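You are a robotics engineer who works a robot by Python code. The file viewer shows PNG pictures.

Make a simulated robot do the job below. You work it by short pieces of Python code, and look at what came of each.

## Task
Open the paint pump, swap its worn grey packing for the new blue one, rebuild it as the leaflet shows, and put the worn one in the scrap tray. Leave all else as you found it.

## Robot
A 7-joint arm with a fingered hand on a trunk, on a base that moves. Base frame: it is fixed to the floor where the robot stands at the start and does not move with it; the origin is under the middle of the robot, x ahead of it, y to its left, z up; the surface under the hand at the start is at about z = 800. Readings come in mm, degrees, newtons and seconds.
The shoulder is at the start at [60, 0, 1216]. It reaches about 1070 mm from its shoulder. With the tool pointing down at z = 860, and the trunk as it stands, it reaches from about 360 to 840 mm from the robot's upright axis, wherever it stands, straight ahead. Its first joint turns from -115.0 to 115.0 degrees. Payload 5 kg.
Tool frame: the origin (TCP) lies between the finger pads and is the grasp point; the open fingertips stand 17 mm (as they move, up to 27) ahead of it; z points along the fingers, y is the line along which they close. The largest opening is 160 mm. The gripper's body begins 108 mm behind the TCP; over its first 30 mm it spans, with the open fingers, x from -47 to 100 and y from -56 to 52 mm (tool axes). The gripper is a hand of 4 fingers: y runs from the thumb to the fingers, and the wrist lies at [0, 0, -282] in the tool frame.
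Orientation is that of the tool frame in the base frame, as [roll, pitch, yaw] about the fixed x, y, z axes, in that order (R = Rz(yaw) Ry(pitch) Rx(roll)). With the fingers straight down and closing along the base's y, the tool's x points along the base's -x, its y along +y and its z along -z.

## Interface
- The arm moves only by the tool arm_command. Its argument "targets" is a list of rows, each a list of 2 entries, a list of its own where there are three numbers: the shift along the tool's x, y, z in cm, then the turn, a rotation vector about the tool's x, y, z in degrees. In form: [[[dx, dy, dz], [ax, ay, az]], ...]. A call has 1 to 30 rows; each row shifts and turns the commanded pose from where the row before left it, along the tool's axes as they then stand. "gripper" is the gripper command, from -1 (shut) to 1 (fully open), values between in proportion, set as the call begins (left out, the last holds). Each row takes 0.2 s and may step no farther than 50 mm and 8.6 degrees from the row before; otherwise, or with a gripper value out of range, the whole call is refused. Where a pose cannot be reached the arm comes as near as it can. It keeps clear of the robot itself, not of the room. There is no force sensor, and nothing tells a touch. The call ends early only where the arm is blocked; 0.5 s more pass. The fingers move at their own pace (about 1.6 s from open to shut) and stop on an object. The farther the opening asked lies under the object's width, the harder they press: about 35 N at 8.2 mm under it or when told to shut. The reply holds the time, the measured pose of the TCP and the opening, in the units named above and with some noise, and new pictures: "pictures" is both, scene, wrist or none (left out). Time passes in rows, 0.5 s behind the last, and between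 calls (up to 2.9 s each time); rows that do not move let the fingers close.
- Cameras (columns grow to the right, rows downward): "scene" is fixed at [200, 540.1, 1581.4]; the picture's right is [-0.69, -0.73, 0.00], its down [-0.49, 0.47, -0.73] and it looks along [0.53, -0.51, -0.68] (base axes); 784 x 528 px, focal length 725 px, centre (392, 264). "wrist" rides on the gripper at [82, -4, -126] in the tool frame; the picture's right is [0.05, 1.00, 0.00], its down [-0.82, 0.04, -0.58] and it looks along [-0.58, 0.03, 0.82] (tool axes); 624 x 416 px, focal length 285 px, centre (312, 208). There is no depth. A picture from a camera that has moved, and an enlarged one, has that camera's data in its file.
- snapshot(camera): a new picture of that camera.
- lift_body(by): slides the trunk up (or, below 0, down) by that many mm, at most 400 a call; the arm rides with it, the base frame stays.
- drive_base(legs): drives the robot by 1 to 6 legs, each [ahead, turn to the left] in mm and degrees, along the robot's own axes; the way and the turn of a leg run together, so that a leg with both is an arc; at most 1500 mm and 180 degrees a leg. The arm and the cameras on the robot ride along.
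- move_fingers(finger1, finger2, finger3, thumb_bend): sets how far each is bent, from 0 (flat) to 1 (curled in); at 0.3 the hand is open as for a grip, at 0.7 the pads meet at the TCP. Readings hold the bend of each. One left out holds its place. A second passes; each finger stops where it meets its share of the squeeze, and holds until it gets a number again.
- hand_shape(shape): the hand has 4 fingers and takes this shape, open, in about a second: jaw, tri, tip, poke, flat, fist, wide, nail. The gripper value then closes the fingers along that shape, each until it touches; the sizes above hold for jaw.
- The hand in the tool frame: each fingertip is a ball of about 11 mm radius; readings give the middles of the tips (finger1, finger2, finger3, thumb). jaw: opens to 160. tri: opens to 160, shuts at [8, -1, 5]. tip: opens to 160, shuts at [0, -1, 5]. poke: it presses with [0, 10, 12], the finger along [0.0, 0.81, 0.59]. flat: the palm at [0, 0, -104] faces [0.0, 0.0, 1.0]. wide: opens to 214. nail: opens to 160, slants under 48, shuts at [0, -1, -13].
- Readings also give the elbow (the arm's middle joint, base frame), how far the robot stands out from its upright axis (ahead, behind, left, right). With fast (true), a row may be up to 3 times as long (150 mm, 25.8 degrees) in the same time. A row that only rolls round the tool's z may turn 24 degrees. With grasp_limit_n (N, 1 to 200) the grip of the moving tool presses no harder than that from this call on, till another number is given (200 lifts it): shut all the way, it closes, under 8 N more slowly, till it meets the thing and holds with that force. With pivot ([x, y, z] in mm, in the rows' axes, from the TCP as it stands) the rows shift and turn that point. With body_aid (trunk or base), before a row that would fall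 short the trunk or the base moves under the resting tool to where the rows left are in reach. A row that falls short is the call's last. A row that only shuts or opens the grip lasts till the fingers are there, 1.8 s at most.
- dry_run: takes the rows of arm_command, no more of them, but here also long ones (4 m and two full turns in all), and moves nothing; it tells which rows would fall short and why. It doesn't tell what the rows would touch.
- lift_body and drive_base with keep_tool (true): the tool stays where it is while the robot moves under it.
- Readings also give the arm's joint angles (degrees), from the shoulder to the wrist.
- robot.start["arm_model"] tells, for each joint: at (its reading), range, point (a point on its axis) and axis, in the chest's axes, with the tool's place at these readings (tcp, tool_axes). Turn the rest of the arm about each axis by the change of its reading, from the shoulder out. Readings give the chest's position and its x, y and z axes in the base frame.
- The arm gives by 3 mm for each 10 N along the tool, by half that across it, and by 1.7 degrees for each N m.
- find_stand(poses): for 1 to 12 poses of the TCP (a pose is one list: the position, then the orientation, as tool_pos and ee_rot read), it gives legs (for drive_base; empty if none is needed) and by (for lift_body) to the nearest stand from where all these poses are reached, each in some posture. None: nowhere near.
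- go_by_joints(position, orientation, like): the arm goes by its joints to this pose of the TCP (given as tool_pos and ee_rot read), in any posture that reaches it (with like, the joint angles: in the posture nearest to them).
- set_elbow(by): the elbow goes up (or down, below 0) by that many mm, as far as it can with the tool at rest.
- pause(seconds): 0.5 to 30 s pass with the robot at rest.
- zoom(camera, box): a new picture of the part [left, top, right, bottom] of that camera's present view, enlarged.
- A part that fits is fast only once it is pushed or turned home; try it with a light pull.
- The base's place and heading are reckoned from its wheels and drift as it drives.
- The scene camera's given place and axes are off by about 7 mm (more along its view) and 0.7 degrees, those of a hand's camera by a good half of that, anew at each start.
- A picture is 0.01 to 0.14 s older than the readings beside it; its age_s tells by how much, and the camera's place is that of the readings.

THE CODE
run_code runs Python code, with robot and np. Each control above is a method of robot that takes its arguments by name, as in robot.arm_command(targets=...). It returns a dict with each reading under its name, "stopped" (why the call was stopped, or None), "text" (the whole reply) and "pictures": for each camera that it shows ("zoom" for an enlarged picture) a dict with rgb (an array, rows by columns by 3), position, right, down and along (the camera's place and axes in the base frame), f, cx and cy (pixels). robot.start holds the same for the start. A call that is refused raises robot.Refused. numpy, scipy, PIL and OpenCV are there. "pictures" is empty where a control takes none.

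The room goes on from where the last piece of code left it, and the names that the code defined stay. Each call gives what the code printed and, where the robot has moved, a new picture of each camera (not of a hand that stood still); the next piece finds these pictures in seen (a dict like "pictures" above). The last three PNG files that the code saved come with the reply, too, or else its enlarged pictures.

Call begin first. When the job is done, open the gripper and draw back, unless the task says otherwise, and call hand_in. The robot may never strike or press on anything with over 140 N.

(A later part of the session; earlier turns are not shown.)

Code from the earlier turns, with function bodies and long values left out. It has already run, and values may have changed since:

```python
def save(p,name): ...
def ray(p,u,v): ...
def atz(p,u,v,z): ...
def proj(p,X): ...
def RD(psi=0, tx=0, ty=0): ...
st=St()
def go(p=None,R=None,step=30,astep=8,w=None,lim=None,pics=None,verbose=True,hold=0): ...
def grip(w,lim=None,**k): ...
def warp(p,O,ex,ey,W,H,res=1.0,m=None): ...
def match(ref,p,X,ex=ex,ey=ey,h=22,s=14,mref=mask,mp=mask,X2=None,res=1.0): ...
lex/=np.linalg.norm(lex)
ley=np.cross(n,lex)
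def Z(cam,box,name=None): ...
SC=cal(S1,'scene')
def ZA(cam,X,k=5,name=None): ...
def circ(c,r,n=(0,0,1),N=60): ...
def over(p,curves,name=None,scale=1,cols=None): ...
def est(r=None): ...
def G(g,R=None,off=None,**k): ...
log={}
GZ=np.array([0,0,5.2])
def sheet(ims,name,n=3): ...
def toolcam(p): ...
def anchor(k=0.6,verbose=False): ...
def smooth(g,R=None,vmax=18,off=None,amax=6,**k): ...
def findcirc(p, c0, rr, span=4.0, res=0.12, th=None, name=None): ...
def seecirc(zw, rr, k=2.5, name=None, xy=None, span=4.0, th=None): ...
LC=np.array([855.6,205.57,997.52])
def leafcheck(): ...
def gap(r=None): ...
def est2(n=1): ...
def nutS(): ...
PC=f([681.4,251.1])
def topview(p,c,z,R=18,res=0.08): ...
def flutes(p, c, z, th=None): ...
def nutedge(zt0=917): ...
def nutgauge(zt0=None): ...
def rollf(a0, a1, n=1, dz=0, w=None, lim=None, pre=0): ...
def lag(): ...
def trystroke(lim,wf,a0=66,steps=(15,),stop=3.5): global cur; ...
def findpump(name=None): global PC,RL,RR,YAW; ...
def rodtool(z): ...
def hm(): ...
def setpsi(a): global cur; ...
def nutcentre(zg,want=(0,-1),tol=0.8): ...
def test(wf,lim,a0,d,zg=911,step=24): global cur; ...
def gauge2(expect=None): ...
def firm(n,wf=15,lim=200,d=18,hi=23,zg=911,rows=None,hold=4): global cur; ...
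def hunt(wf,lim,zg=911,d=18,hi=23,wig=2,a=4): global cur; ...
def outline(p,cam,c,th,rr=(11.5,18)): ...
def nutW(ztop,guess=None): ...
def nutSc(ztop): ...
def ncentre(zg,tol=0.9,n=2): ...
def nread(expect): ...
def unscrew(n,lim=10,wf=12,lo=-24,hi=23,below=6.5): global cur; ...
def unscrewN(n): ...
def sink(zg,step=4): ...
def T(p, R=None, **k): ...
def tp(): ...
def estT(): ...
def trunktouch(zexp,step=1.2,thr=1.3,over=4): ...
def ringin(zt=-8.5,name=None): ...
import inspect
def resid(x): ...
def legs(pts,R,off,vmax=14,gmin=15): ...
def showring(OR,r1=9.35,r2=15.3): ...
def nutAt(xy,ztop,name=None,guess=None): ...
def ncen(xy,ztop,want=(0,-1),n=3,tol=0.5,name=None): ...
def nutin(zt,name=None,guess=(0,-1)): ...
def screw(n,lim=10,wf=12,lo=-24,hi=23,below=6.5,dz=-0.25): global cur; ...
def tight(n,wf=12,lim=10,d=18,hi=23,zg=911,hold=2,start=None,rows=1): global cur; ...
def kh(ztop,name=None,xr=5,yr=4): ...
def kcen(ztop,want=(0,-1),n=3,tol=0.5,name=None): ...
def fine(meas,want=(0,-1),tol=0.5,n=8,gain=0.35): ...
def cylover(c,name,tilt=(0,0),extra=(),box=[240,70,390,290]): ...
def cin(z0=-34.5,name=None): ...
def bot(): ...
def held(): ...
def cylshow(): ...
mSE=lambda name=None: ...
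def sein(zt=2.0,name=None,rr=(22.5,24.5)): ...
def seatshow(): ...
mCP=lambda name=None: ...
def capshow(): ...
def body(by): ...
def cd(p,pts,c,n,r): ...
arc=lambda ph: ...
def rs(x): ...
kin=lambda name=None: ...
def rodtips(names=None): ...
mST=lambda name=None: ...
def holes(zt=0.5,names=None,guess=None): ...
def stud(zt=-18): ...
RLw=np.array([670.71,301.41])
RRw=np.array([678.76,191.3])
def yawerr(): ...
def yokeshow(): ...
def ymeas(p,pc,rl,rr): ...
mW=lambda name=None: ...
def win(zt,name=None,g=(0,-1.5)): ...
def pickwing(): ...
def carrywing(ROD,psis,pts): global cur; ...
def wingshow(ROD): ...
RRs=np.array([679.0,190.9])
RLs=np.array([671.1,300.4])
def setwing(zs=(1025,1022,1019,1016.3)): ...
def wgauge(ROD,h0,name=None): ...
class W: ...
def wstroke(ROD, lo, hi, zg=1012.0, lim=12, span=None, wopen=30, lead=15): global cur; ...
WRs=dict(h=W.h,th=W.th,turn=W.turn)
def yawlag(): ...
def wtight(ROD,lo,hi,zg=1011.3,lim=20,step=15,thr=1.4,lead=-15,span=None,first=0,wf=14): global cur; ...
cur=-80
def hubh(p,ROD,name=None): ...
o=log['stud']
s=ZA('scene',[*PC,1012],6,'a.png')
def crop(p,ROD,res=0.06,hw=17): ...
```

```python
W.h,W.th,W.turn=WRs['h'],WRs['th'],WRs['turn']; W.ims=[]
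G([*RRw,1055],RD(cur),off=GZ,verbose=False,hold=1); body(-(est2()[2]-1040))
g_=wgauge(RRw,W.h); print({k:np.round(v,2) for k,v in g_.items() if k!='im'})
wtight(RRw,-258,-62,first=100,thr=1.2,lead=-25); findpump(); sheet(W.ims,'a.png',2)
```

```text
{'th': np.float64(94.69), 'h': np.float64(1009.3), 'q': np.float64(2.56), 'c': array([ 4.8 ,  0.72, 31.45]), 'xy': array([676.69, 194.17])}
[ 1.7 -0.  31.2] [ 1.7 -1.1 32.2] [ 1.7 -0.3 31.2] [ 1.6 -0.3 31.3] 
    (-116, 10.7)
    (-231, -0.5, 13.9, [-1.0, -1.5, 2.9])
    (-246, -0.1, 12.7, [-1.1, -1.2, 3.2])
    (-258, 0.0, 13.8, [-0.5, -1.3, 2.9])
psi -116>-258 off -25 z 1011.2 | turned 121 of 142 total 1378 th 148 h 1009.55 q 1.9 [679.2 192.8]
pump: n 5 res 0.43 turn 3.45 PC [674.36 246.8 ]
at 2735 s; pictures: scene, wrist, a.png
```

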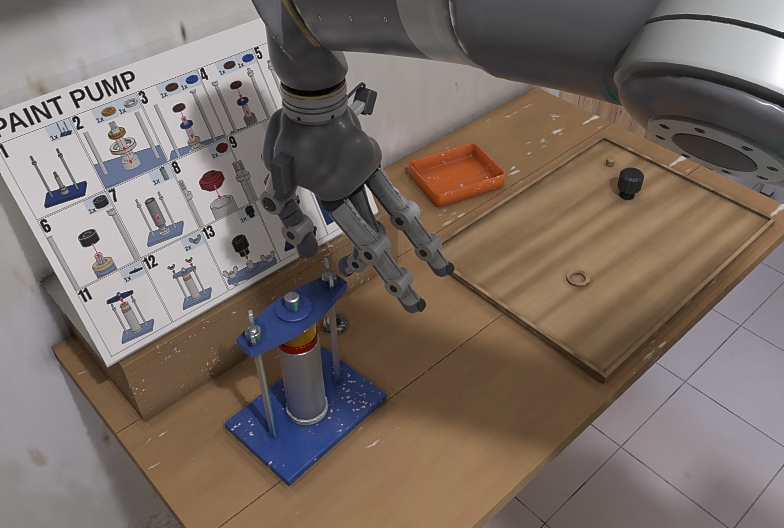

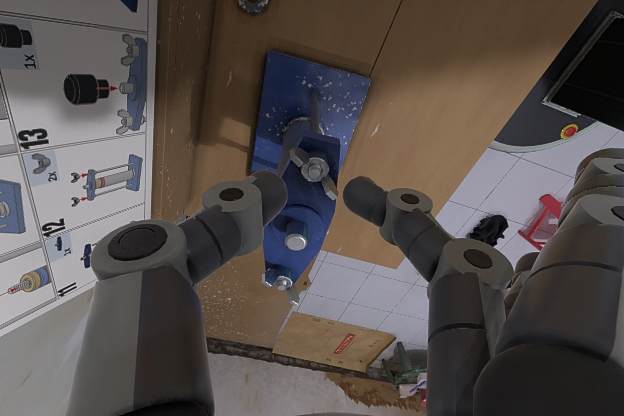

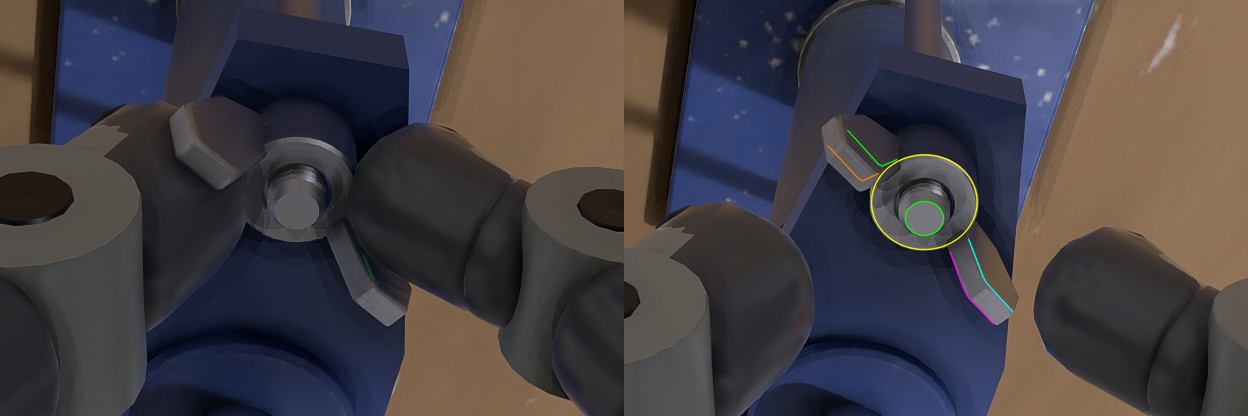

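```python
W.ims=[]; anchor(0.8); wtight(RRw,-258,-62,first=40,thr=1.2,lead=-25,zg=1011.8); findpump(); sheet(W.ims,'a.png',2)
```

```text
[ 0.8 -0.6 28.7] 
    (-62, 10.7)
    (-117, -0.0, 13.4, [0.8, 0.5, 2.5])
    (-132, -0.2, 13.4, [0.3, 0.5, 2.3])
    (-147, -0.0, 13.4, [0.3, 0.6, 2.5])
    (-162, -0.1, 12.8, [0.1, -0.1, 1.6])
    (-177, 0.2, 13.7, [-0.0, -0.0, 1.9])
    (-192, 0.3, 14.8, [-0.0, -0.2, 2.0])
    (-207, 0.5, 14.8, [-0.0, 0.6, 3.3])
    (-222, 0.6, 14.9, [0.2, 1.1, 2.9])
    (-237, 0.8, 16.0, [0.4, 0.1, 3.1])
    (-252, 1.2, 16.5, [0.6, 0.2, 3.3])
    (-258, 1.2, 16.5, [0.6, 0.2, 3.4])
psi -62>-258 off -30 z 1011.1 | turned 168 of 196 total 1547 th 160 h 1009.40 q 1.8 [679.7 192.2]
pump: n 5 res 0.45 turn 3.45 PC [674.36 246.81]
at 2752 s; pictures: scene, wrist, a.png
```

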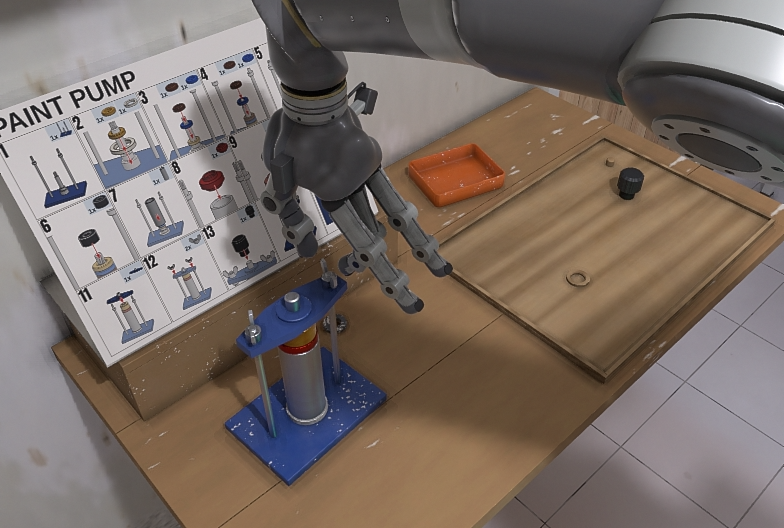

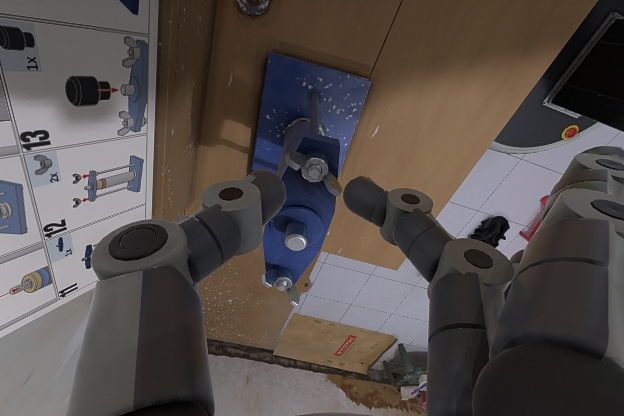

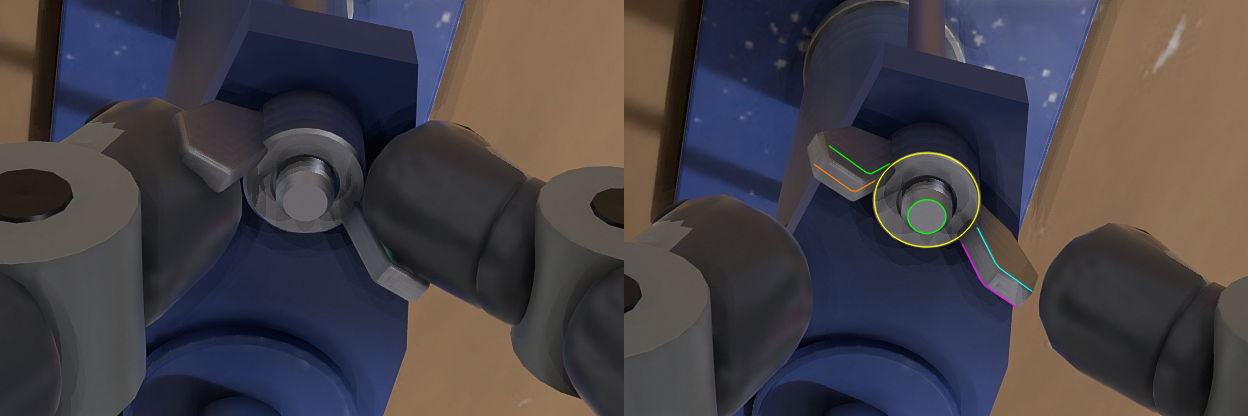

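```python
WRs=dict(h=W.h,th=W.th,turn=W.turn); KN=np.array([651,-430.])
body(20); G([620,40,1060],RD(cur),verbose=False); setpsi(-90); grip(58,lim=200,verbose=False)
G([*KN,1000],RD(-45),verbose=False,hold=1); cur=-45; body(-(est2()[2]-895)); anchor(0.6); print(est2(),st.r['trunk travel left (down, up)'],st.r['joint angles'])
w=ZA('wrist',[*KN,845],3,'b.png'); s=ZA('scene',[*KN,835],6,'a.png'); save(log['knob']['w1'],'c.png')
for z in (848,852,856): print(z,findcirc(w,[*KN,z],(14,22),span=6))
```

```text
[ 648.68 -430.73  894.77] [-761.0, 229.0] [32.6, 60.5, -7.4, 54.2, -15.0, 77.5, -105.7]
848 (array([ 650.4, -432.4,  848. ]), [(19.88, 1.64), (20.24, 1.81)])
852 (array([ 648.96, -431.14,  852.  ]), [(19.88, 1.82)])
856 (array([ 647.58, -429.88,  856.  ]), [(19.04, 1.68), (19.4, 1.84)])
at 2763 s; pictures: scene, wrist, b.png, a.png, c.png
```

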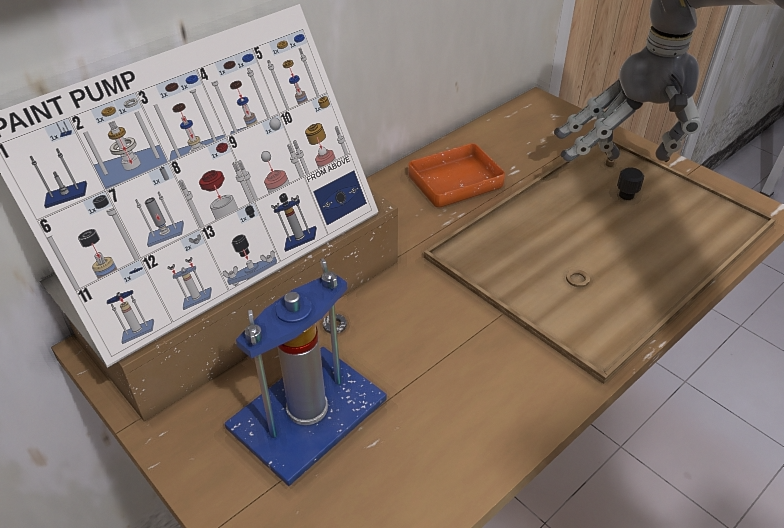

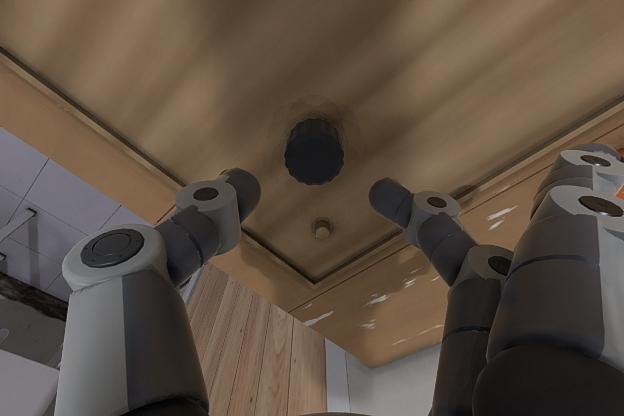

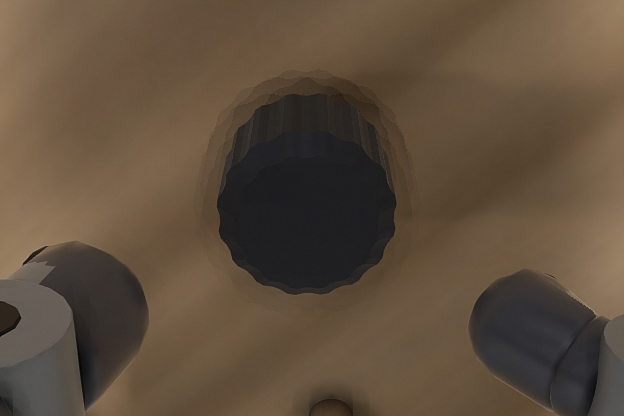

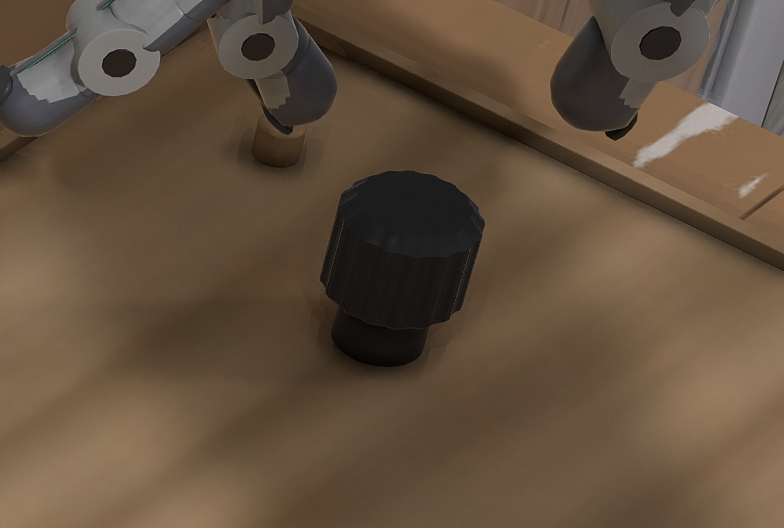

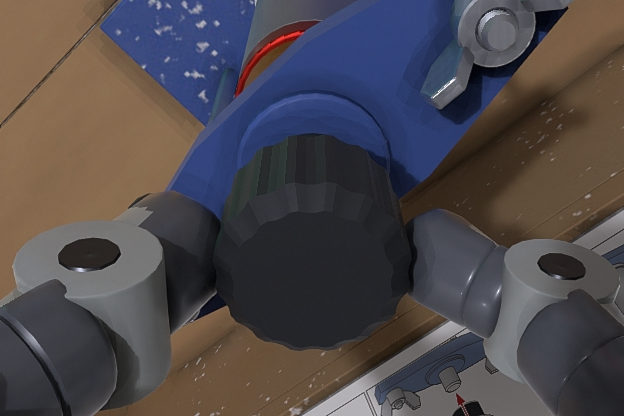

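```python
def kout(zt,g=(0,-1),name=None,box=[236,140,392,270]):
    w=Z('wrist',box); wt=toolcam(w); c=np.array([*g,zt],float)
    for it in range(2): c,a,amp,res,fr=outline(w,wt,c,np.arange(105,256,1.),rr=(15,25) if it==0 else (18,22.5))
    if name: over(wt,[circ(c,20),[c]],name,1.3)
    return c,res,fr
body(-35); w2=ZA('wrist',[*KN,845],3,'b.png')
for z in (844,848,852): 
    print(z,findcirc(w,[*KN,z],(18.5,21),span=6,th=np.arange(-130,41,3.)),findcirc(w2,[*KN,z],(18.5,21),span=6,th=np.arange(-130,41,3.)))
```

```text
844 (array([ 651.9 , -433.84,  844.  ]), [(20.3, 2.13), (20.66, 2.2)]) (array([ 652.38, -435.4 ,  844.  ]), [(20.66, 2.03)])
848 (array([ 650.34, -432.34,  848.  ]), [(19.94, 2.14), (20.3, 2.18)]) (array([ 650.28, -433.36,  848.  ]), [(19.46, 1.06), (20.18, 2.04), (20.54, 2.05)])
852 (array([ 648.96, -431.08,  852.  ]), [(19.58, 2.15), (19.94, 2.2)]) (array([ 648.54, -431.8 ,  852.  ]), [(18.86, 1.06), (19.58, 2.06), (19.82, 2.1)])
at 2764 s; pictures: scene, wrist, b.png
```

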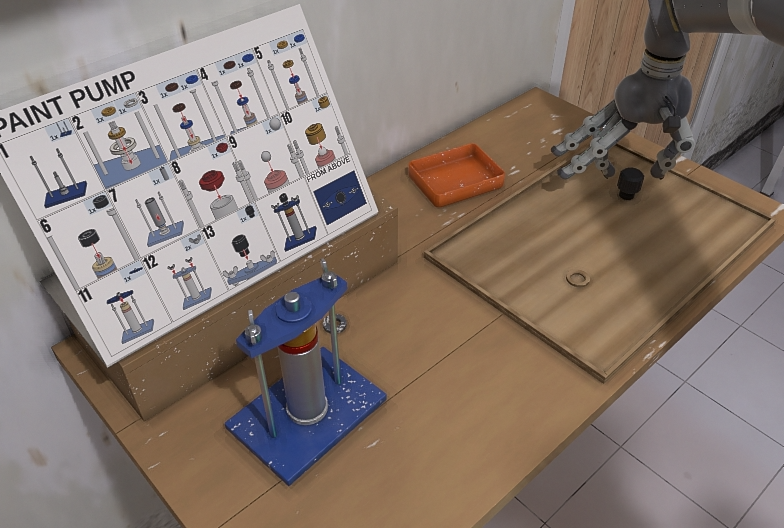

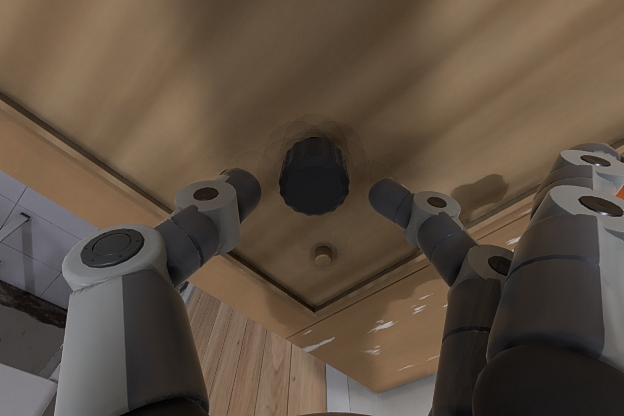

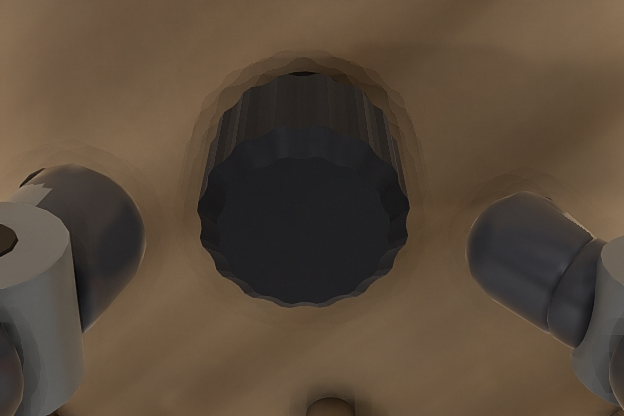

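```python
TH=np.arange(105,256,3.)
def kview(z=850):
    c,pk,q,Q=seecirc(z,(19.2,20.8),3,xy=KN,th=TH,span=6); return c,q+Q@c,Q[:2,1]
body(15); c1,X1,y1=kview(); setpsi(-135); c2,X2,y2=kview(); print(X1,X2)
KN=np.linalg.solve(np.array([y1,y2]),[y1@X1[:2],y2@X2[:2]]); print(KN,(X1[:2]-KN)@y2,(X2[:2]-KN)@y1)
setpsi(-45)
zs=[850+d for d in (-3,0,3)]; es=[(kview(z)[1][:2]-KN)@(st.R[:2,0]) for z in zs]; print(es); ZKN=float(np.interp(0,es,zs)); print(ZKN)
mKN=lambda name=None: seecirc(ZKN,(19.2,20.8),3,xy=KN,th=TH,name=name)[0]
fine(mKN,gain=0.6,n=3); body(-(est2()[2]-839)); anchor(0.4); c=fine(mKN,want=(0.1,-1.2),gain=0.45); print(est2()); zk=c[2]
def knin(name=None):
    w=Z('wrist',[240,150,384,270]); c,pk=findcirc(toolcam(w),[0,-1,zk],(19.2,20.8),span=4,th=np.arange(125,236,3.),name=name); return c.round(2)
print(knin()); grip(26,lim=10,hold=3,verbose=False); print(gap(),knin()); body(5); print(gap(),knin()); body(10); print(gap(),knin('b.png')); ZA('scene',[*KN,850],6,'a.png');
```

```text
[ 650.52 -432.84  850.01] [ 647.9  -430.27  850.01]
[ 647.94 -430.23] 3.667507375797067 -0.053629146215663864
[np.float64(-3.8421620402774215), np.float64(-2.1624552548857388), np.float64(-0.3027503827918939)]
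853.0
[ 1.  -0.8 26.2] [ 0.4 -0.7 26.4] 
[ 0.6 -0.9 -8.6] [ 0.9 -2.1 -9. ] [-0.3 -0.9 -9.3] 
[ 647.12 -430.67  838.46]
[-0.04 -0.8  -9.34]
34.9 [-1.06 -0.98 -9.34]
34.9 [-1.   -0.86 -9.34]
34.9 [-1.06 -0.98 -9.34]
at 2773 s; pictures: scene, wrist, b.png, a.png
```

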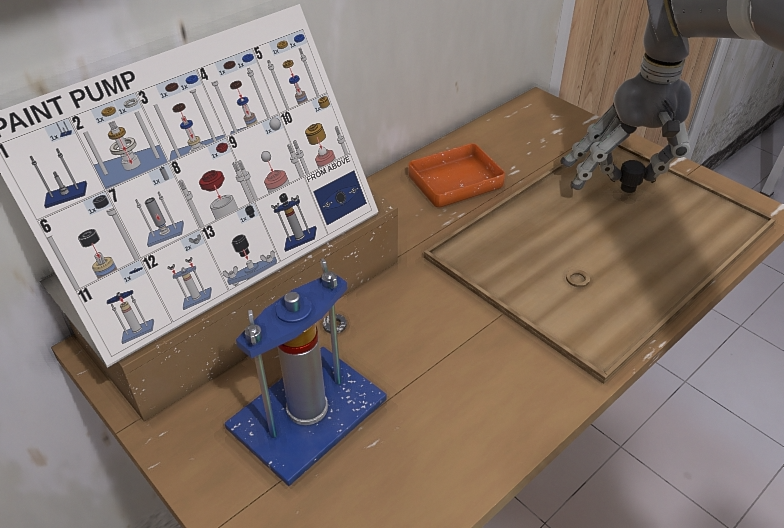

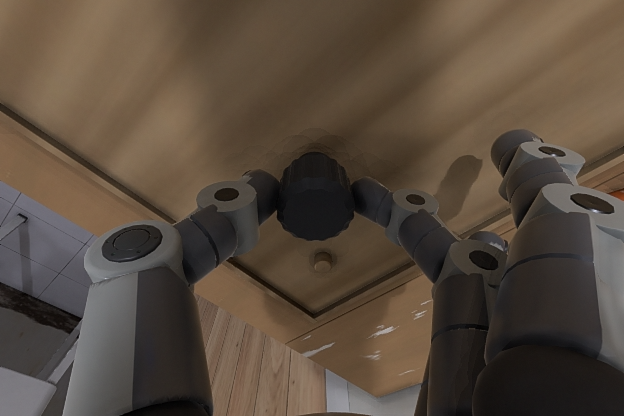

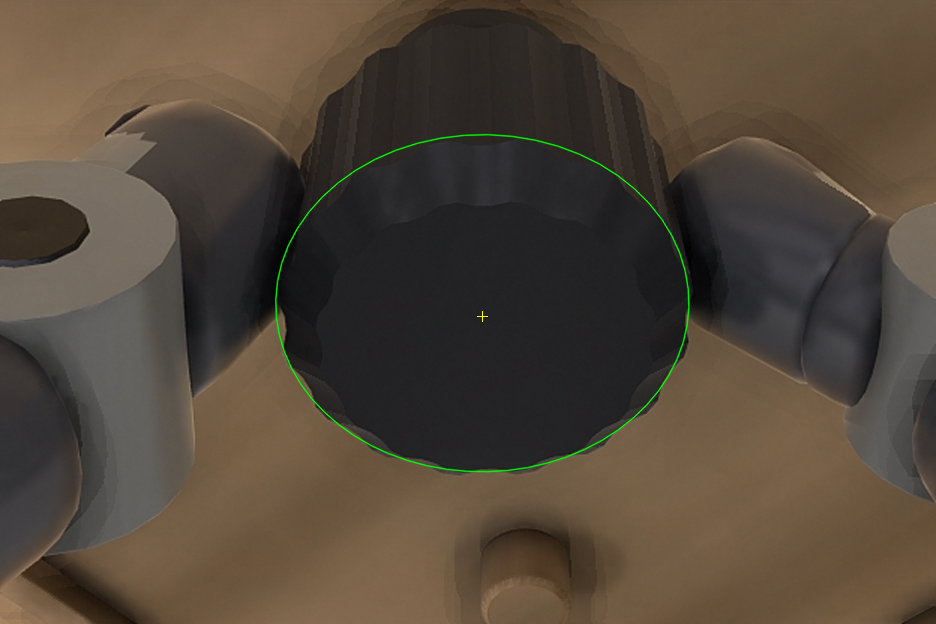

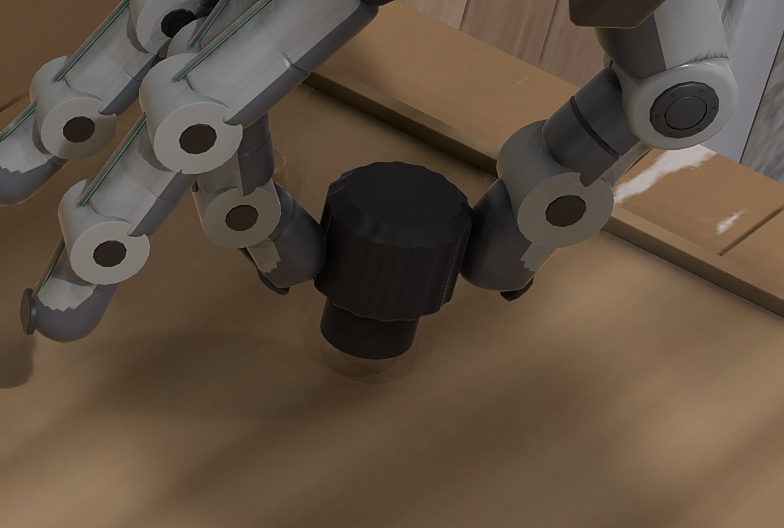

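```python
OB=np.array([-0.8,-1.0,35.2]); k0=knin()
body(25); cur=-65; smooth([620,20,860],RD(cur),off=OB,vmax=18,verbose=False); print(gap(),knin())
if gap()>31:
    body(180); anchor(0.8); q,Q=est(); print(gap(),knin(),q+Q@OB,st.r['trunk travel left (down, up)'])
    if gap()>31 and (q+Q@OB)[2]>1034:
        SW=(RLw+RRw)/2+[-0.5,0.3]
        smooth([*SW,1040],RD(cur),off=OB,vmax=14,verbose=False); anchor(0.6); G([*SW,1040],RD(cur),off=OB,verbose=False); q,Q=est(); body(-((q+Q@OB)[2]-1028))
STs=np.array([673.7,246.2])
def knobshow():
    q,Q=est(); c=knin(); b=q+Q@OB; print('bottom',b,gap(),lag(),c)
    w=Z('wrist',[240,100,384,250]); wt=toolcam(w)
    over(wt,[circ(c,20),circ(OB,13),circ([OB[0],OB[1],q[2]-1001.3],19.8)],'b.png',1.5)
    s=ZA('scene',[*PC,1025],6); over(s,[circ([*STs,b[2]],13),circ([*STs,1019.3],8),circ([*STs,b[2]+44.5],20)],'a.png',1.3)
knobshow()
```

```text
34.0 [-2.26 -1.46 -9.34]
34.0 [-2.14 -1.28 -9.34] [ 620.56   20.33 1039.76] [-926.0, 64.0]
bottom [ 675.19  246.08 1027.89] 34.0 (array([ 1.7, -0.2,  1.7]), np.float64(0.2)) [-2.32 -1.16 -9.34]
at 2793 s; pictures: scene, wrist, b.png, a.png
```

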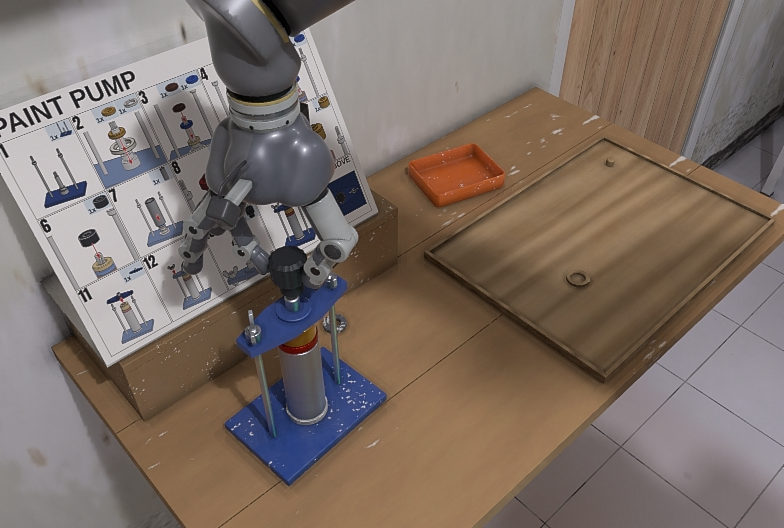

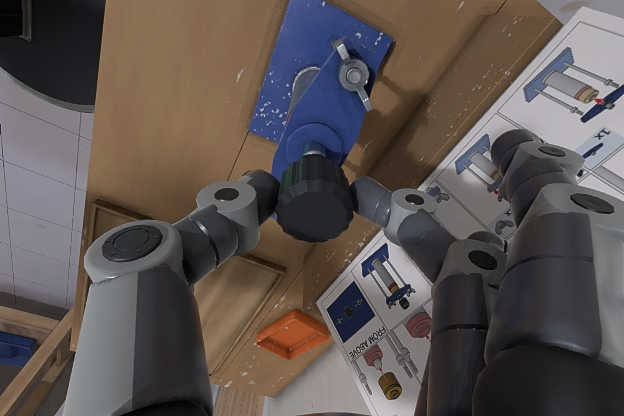

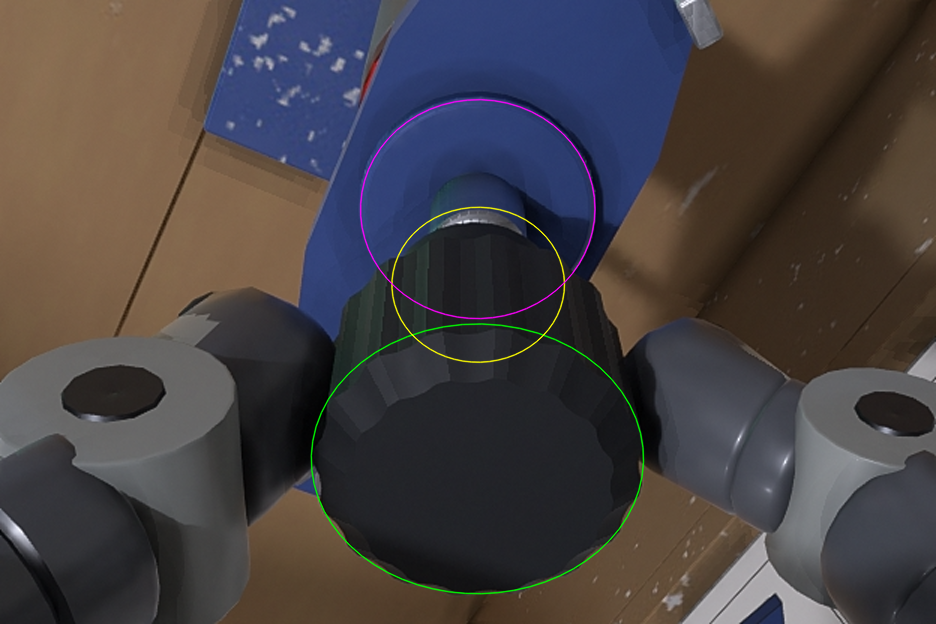

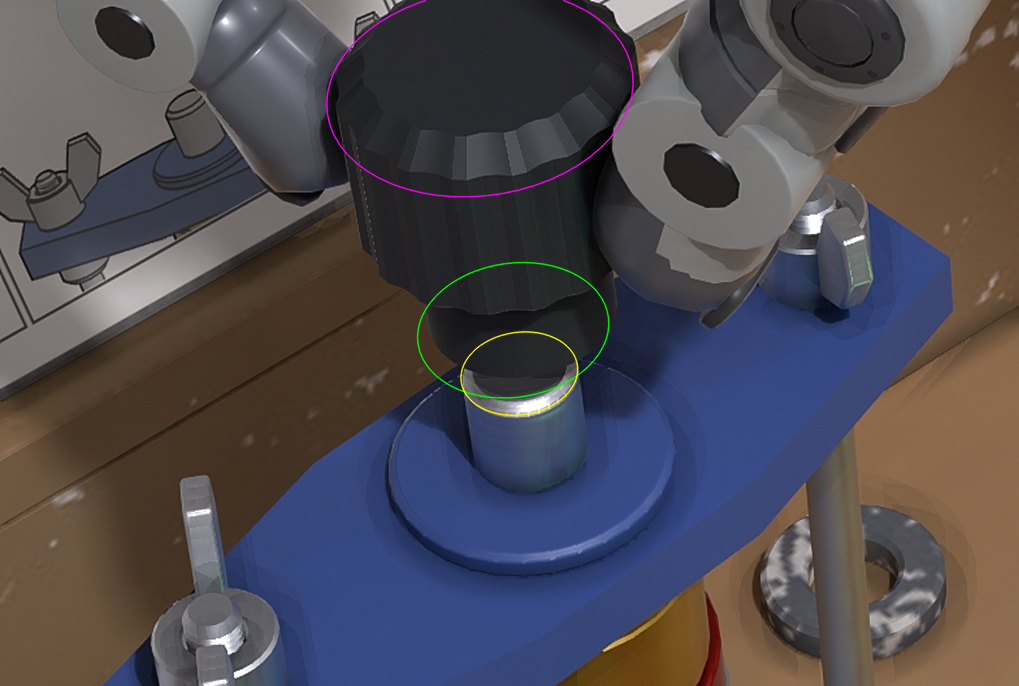

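```python
OB=np.array([-3.0,-1.1,35.2]); go(st.p+np.array([-1.2,2.8,0]),hold=1,verbose=False); q,Q=est(); body(-((q+Q@OB)[2]-1024)); knobshow()
```

```text
bottom [ 674.89  247.74 1024.36] 34.0 (array([1.1, 0.5, 0.6]), np.float64(0.2)) [-2.08 -1.28 -9.34]
at 2794 s; pictures: scene, wrist, b.png, a.png
```

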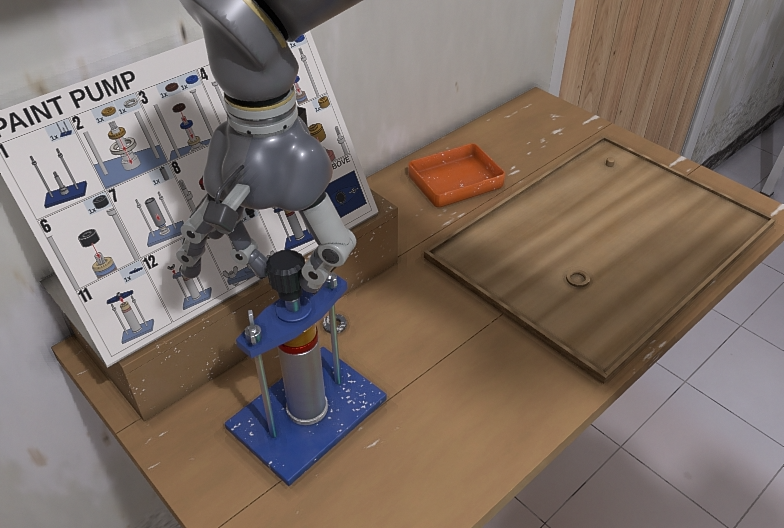

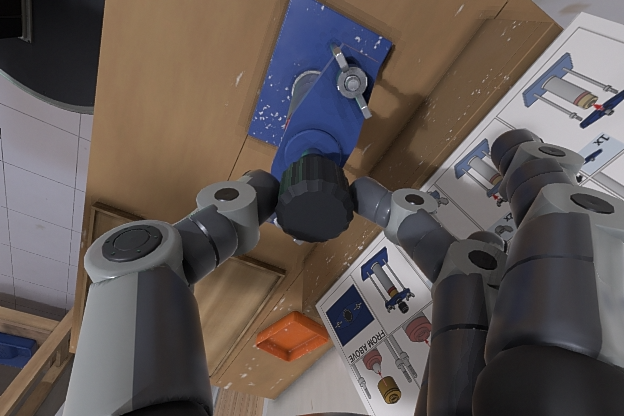

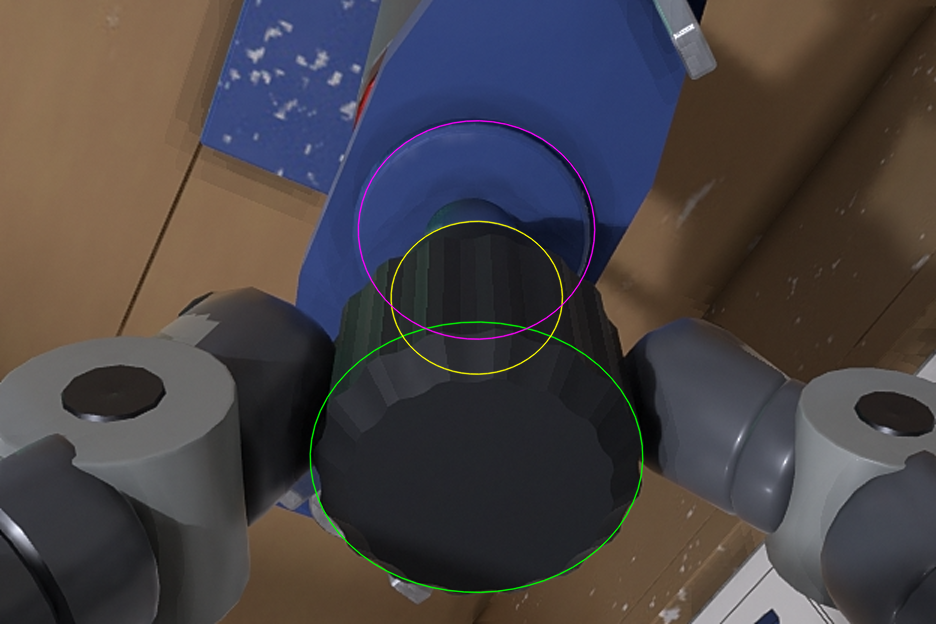

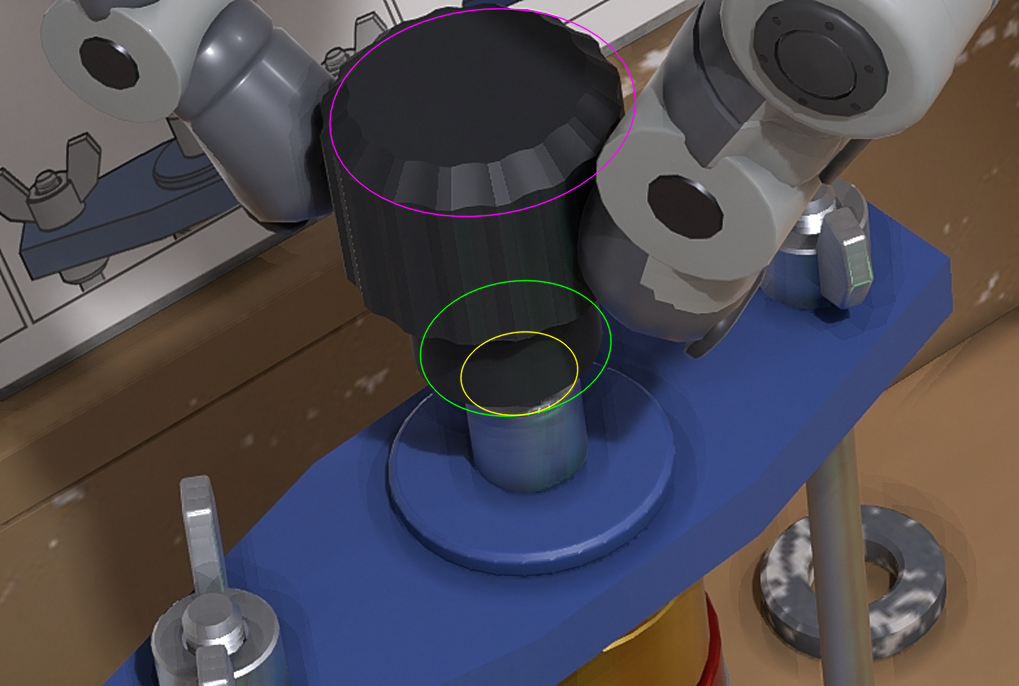

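```python
go(st.p+np.array([-0.7,-0.6,0]),verbose=False); k0=knin(); ims=[]
for zt in (1019,1015,1009,1004,1001.3):
    q,Q=est(); body(-((q+Q@OB)[2]-zt)); q,Q=est(); c=knin(); l=lag()[0]; print(q+Q@OB,l,gap(),c)
    ims.append(ZA('scene',[*PC,1025],6)['rgb'][::2,::2])
    if np.abs(c[:2]-k0[:2]).max()>2 or l[2]>4: print('odd'); break
else:
    grip(58,hold=2,verbose=False); body(55); ZA('scene',[*PC,1025],6,'b.png')
sheet(ims,'a.png',3)
```

```text
[ 673.32  245.87 1018.84] [ 1.6 -0.8  1.1] 34.0 [-2.14 -1.28 -9.34]
[ 674.01  246.3  1015.4 ] [ 1.6 -0.3  1.3] 34.0 [-2.26 -1.16 -9.34]
[ 673.36  246.67 1009.08] [-0.3 -0.   1. ] 34.0 [-2.26 -1.04 -9.34]
[ 673.42  246.95 1003.28] [-0.1  0.8  0.2] 34.0 [-2.5  -1.16 -9.34]
[ 673.59  246.48 1001.55] [0.8 0.3 1. ] 34.0 [-2.26 -0.98 -9.34]
at 2801 s; pictures: scene, wrist, b.png, a.png
```

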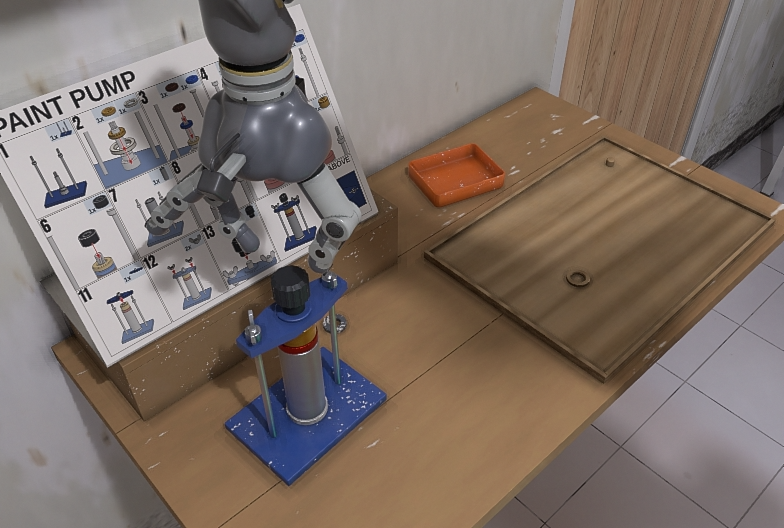

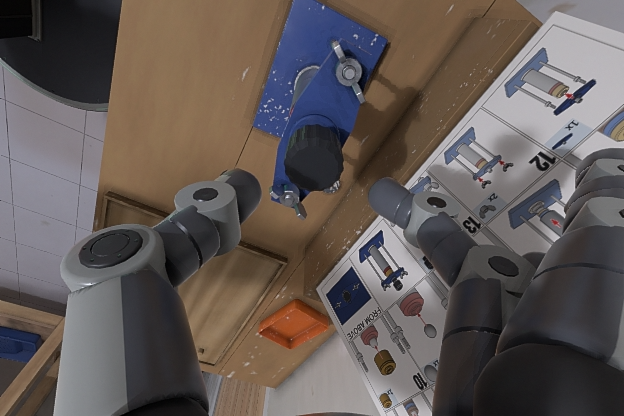

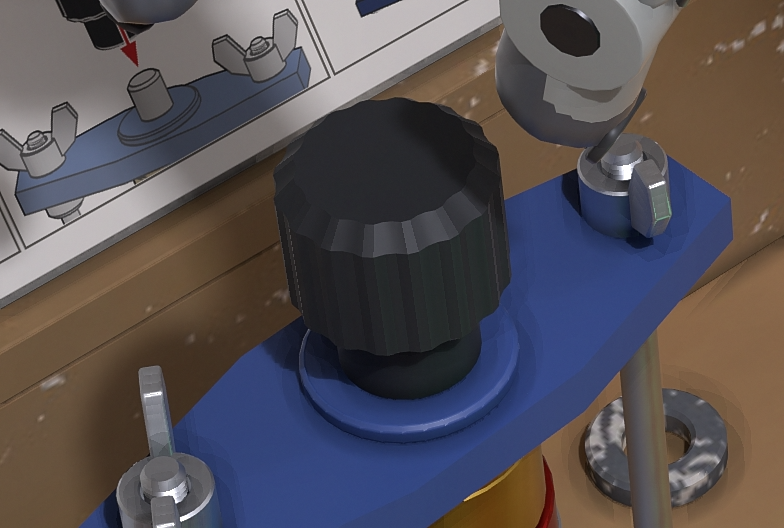

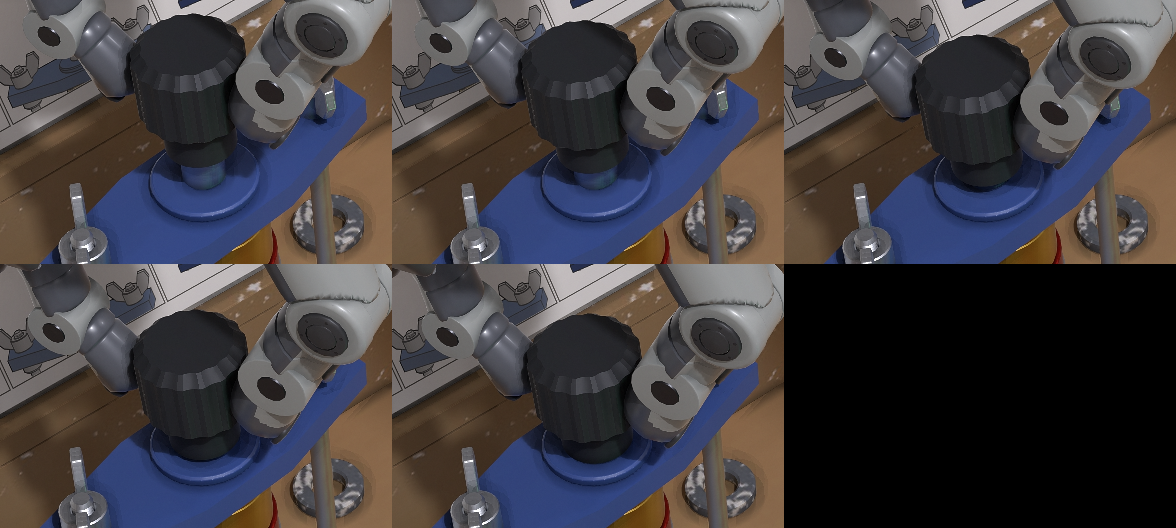

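```python
grip(3,lim=8,hold=1,verbose=False); anchor(0.6); G([*SW,1075],RD(cur),hold=1,verbose=False); anchor(0.6)
s0=ZA('scene',[*PC,1025],6)
body(-(est2()[2]-1066))
for i in range(8):
    body(-2); l=lag()[0]; print(est2()[2].round(1),l[2],end='; ')
    if l[2]>4: break
body(25); G([620,100,1085],RD(cur),verbose=False)
s1=ZA('scene',[*PC,1025],6,'a.png'); m=match(s0,s1,np.array([*STs,1030.]),mref=None,mp=None,res=0.2,h=60,s=20); print(m, proj(s1,[*STs,1030.]))
findpump(); leafcheck()
GREY=np.array([769,123.]); sg=ZA('scene',[*GREY,806],6,'b.png'); print(findcirc(sg,[*GREY,809.4],(15,17.5),span=5))
print('block bottom',atz(SC,144,419,801.4),atz(SC,398,263,801.4),'leaflet',LC,lex,ley)
```

```text
1064.9 2.0; 1062.6 2.0; 1062.5 3.9; 1062.5 5.9; (array([391.56, 243.53]), np.float32(0.98069286)) [393.72 245.06]
pump: n 5 res 0.45 turn 3.45 PC [674.36 246.81]
leaflet shift px [[-2.3, -2.1], [-2.6, -2.1], [-1.7, -1.1], [-1.9, -0.9]]
(array([768.08, 122.74, 809.4 ]), [(16.92, 2.25)])
block bottom [813.59 401.29 801.4 ] [801.99 -33.99 801.4 ] leaflet [855.6  205.57 997.52] [-0.01 -1.    0.  ] [-0.5   0.01 -0.87]
at 2811 s; pictures: scene, wrist, a.png, b.png
```

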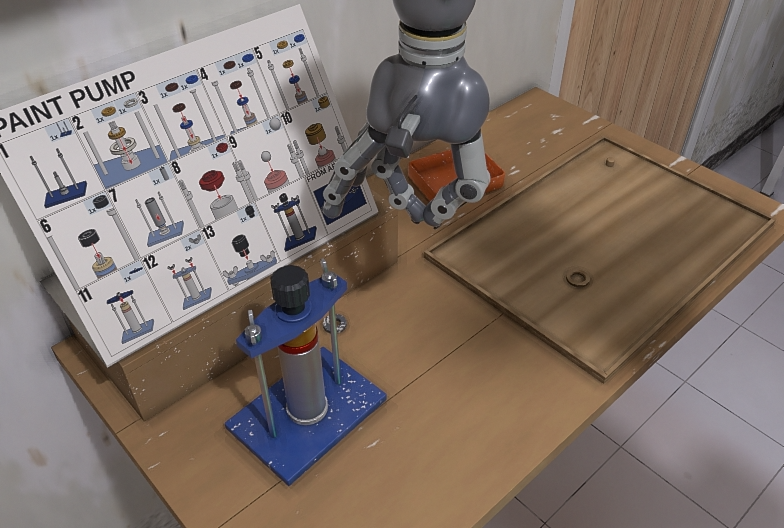

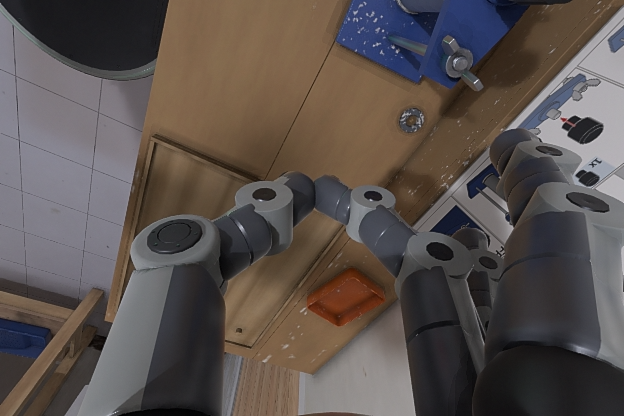

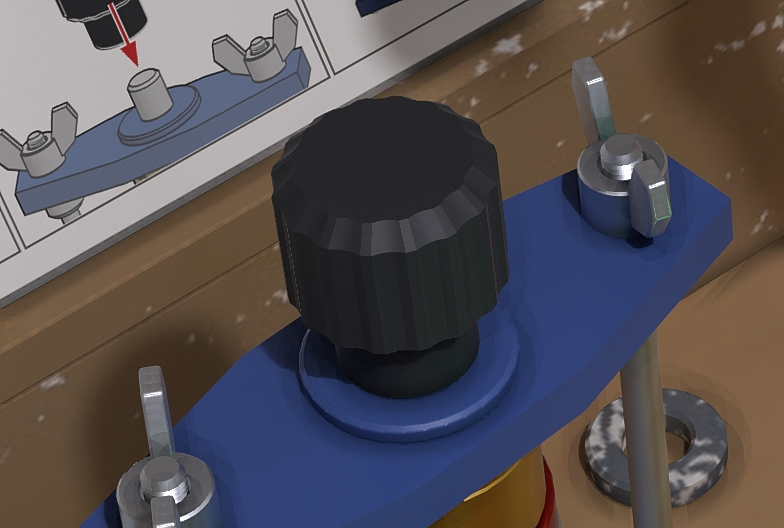

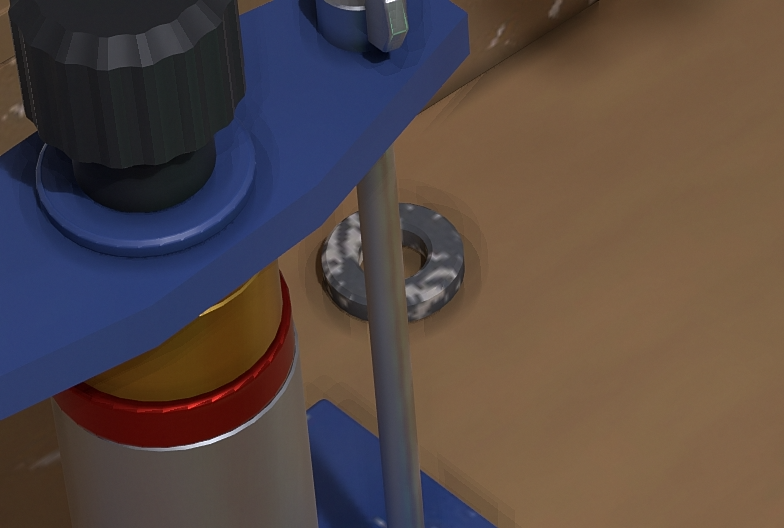

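```python
G([620,0,1040],RD(cur),verbose=False); setpsi(-250); G([660,20,930],RD(-250),verbose=False,hold=1); anchor(0.7)
r=robot.hand_shape(shape='poke'); st.r=r; st.r=robot.pause(seconds=1.5); print(st.r['text']); ZA('scene',[660,20,970],2.5,'a.png');
```

```text
time: 2818.6
tool_pos: [657.0, 20.0, 933.2]
ee_rot: [-179.9, 0.2, -70.0]
width: 0.0
shape: poke
bend: [0.81, 0.81, 0.8, 0.35]
fingertips: [[29.3, 14.5, -39.7], [-0.4, 13.8, -39.3], [-30.5, 14.2, -38.6], [0.5, 0.2, 3.5]]
joint angles: [-34.1, 69.6, -47.6, 89.4, 46.9, 59.9, 106.3]
elbow: [384.0, 186.3, 1451.1]
trunk travel left (down, up): [-948.0, 42.0]
robot x, y, heading: [0.8, 1.3, -0.0]
stands out: [724.0, 302.0, 345.0, 345.0]
chest position: [0.1, 1.4, 1339.2]
chest axes: [[1.0, 0.0, -0.0001], [0.0, 1.0, -0.0001], [0.0001, 0.0001, 1.0]]
at 2819 s; pictures: scene, wrist, a.png
```

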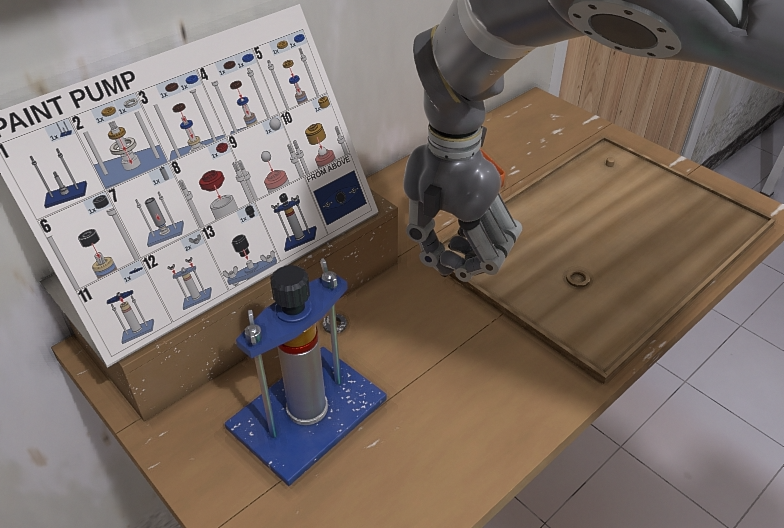

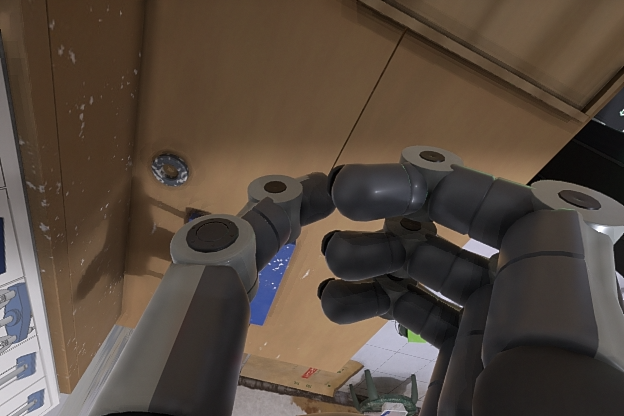

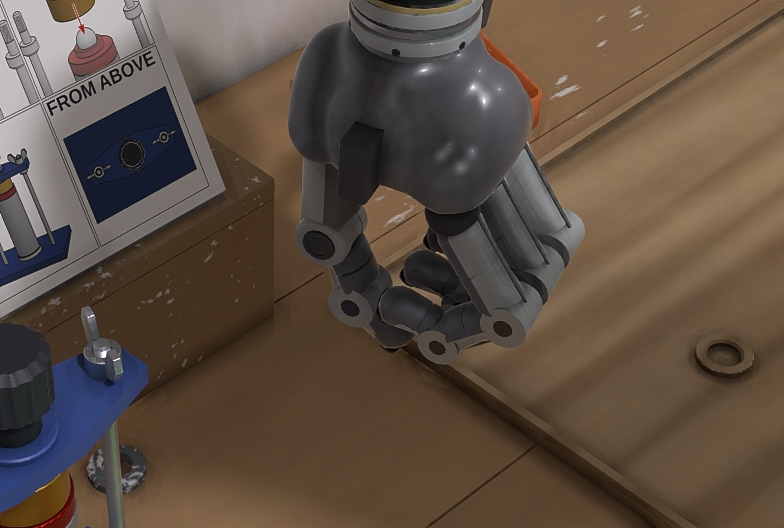

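```python
r=robot.hand_shape(shape='tip'); st.r=r; grip(160,lim=200,hold=2,verbose=False); print(st.r['fingertips'])
GREY=np.array([768.3,122.8]); cur=-240; tb=np.array(st.r['fingertips'][3]); R=RD(cur,3)
print('finger2 height over thumb',(R@(np.array(st.r['fingertips'][1])-tb))[2])
if (R@(np.array(st.r['fingertips'][1])-tb))[2]<0: R=RD(cur,-3); print((R@(np.array(st.r['fingertips'][1])-tb))[2])
G([745,100,900],R,off=tb,verbose=False,hold=1); anchor(0.7); G([*GREY,845],R,off=tb,step=12,verbose=False,hold=1); anchor(0.7); G([*GREY,835],R,off=tb,verbose=False,hold=1)
q,Q=est(); print([(q+Q@np.array(t)).round(1) for t in st.r['fingertips']])
w=ZA('wrist',[*GREY,815],3,'b.png'); print(findcirc(w,[*GREY,809.4],(15,17.5),span=5)); ZA('scene',[*GREY,840],3,'a.png');
```

```text
[[30.3, 125.0, -15.6], [0.4, 91.1, 5.8], [-30.0, 124.9, -15.3], [-0.3, -92.3, 4.4]]
finger2 height over thumb -10.9964957236123
8.200333026299495
[array([596.4, -12. , 864. ]), array([609.9,  30.3, 841. ]), array([566.4,  40.3, 863.8]), array([768.3, 122.3, 833.1])]
(array([767.5, 121.4, 809.4]), [(16.68, 1.68)])
at 2823 s; pictures: scene, wrist, b.png, a.png
```

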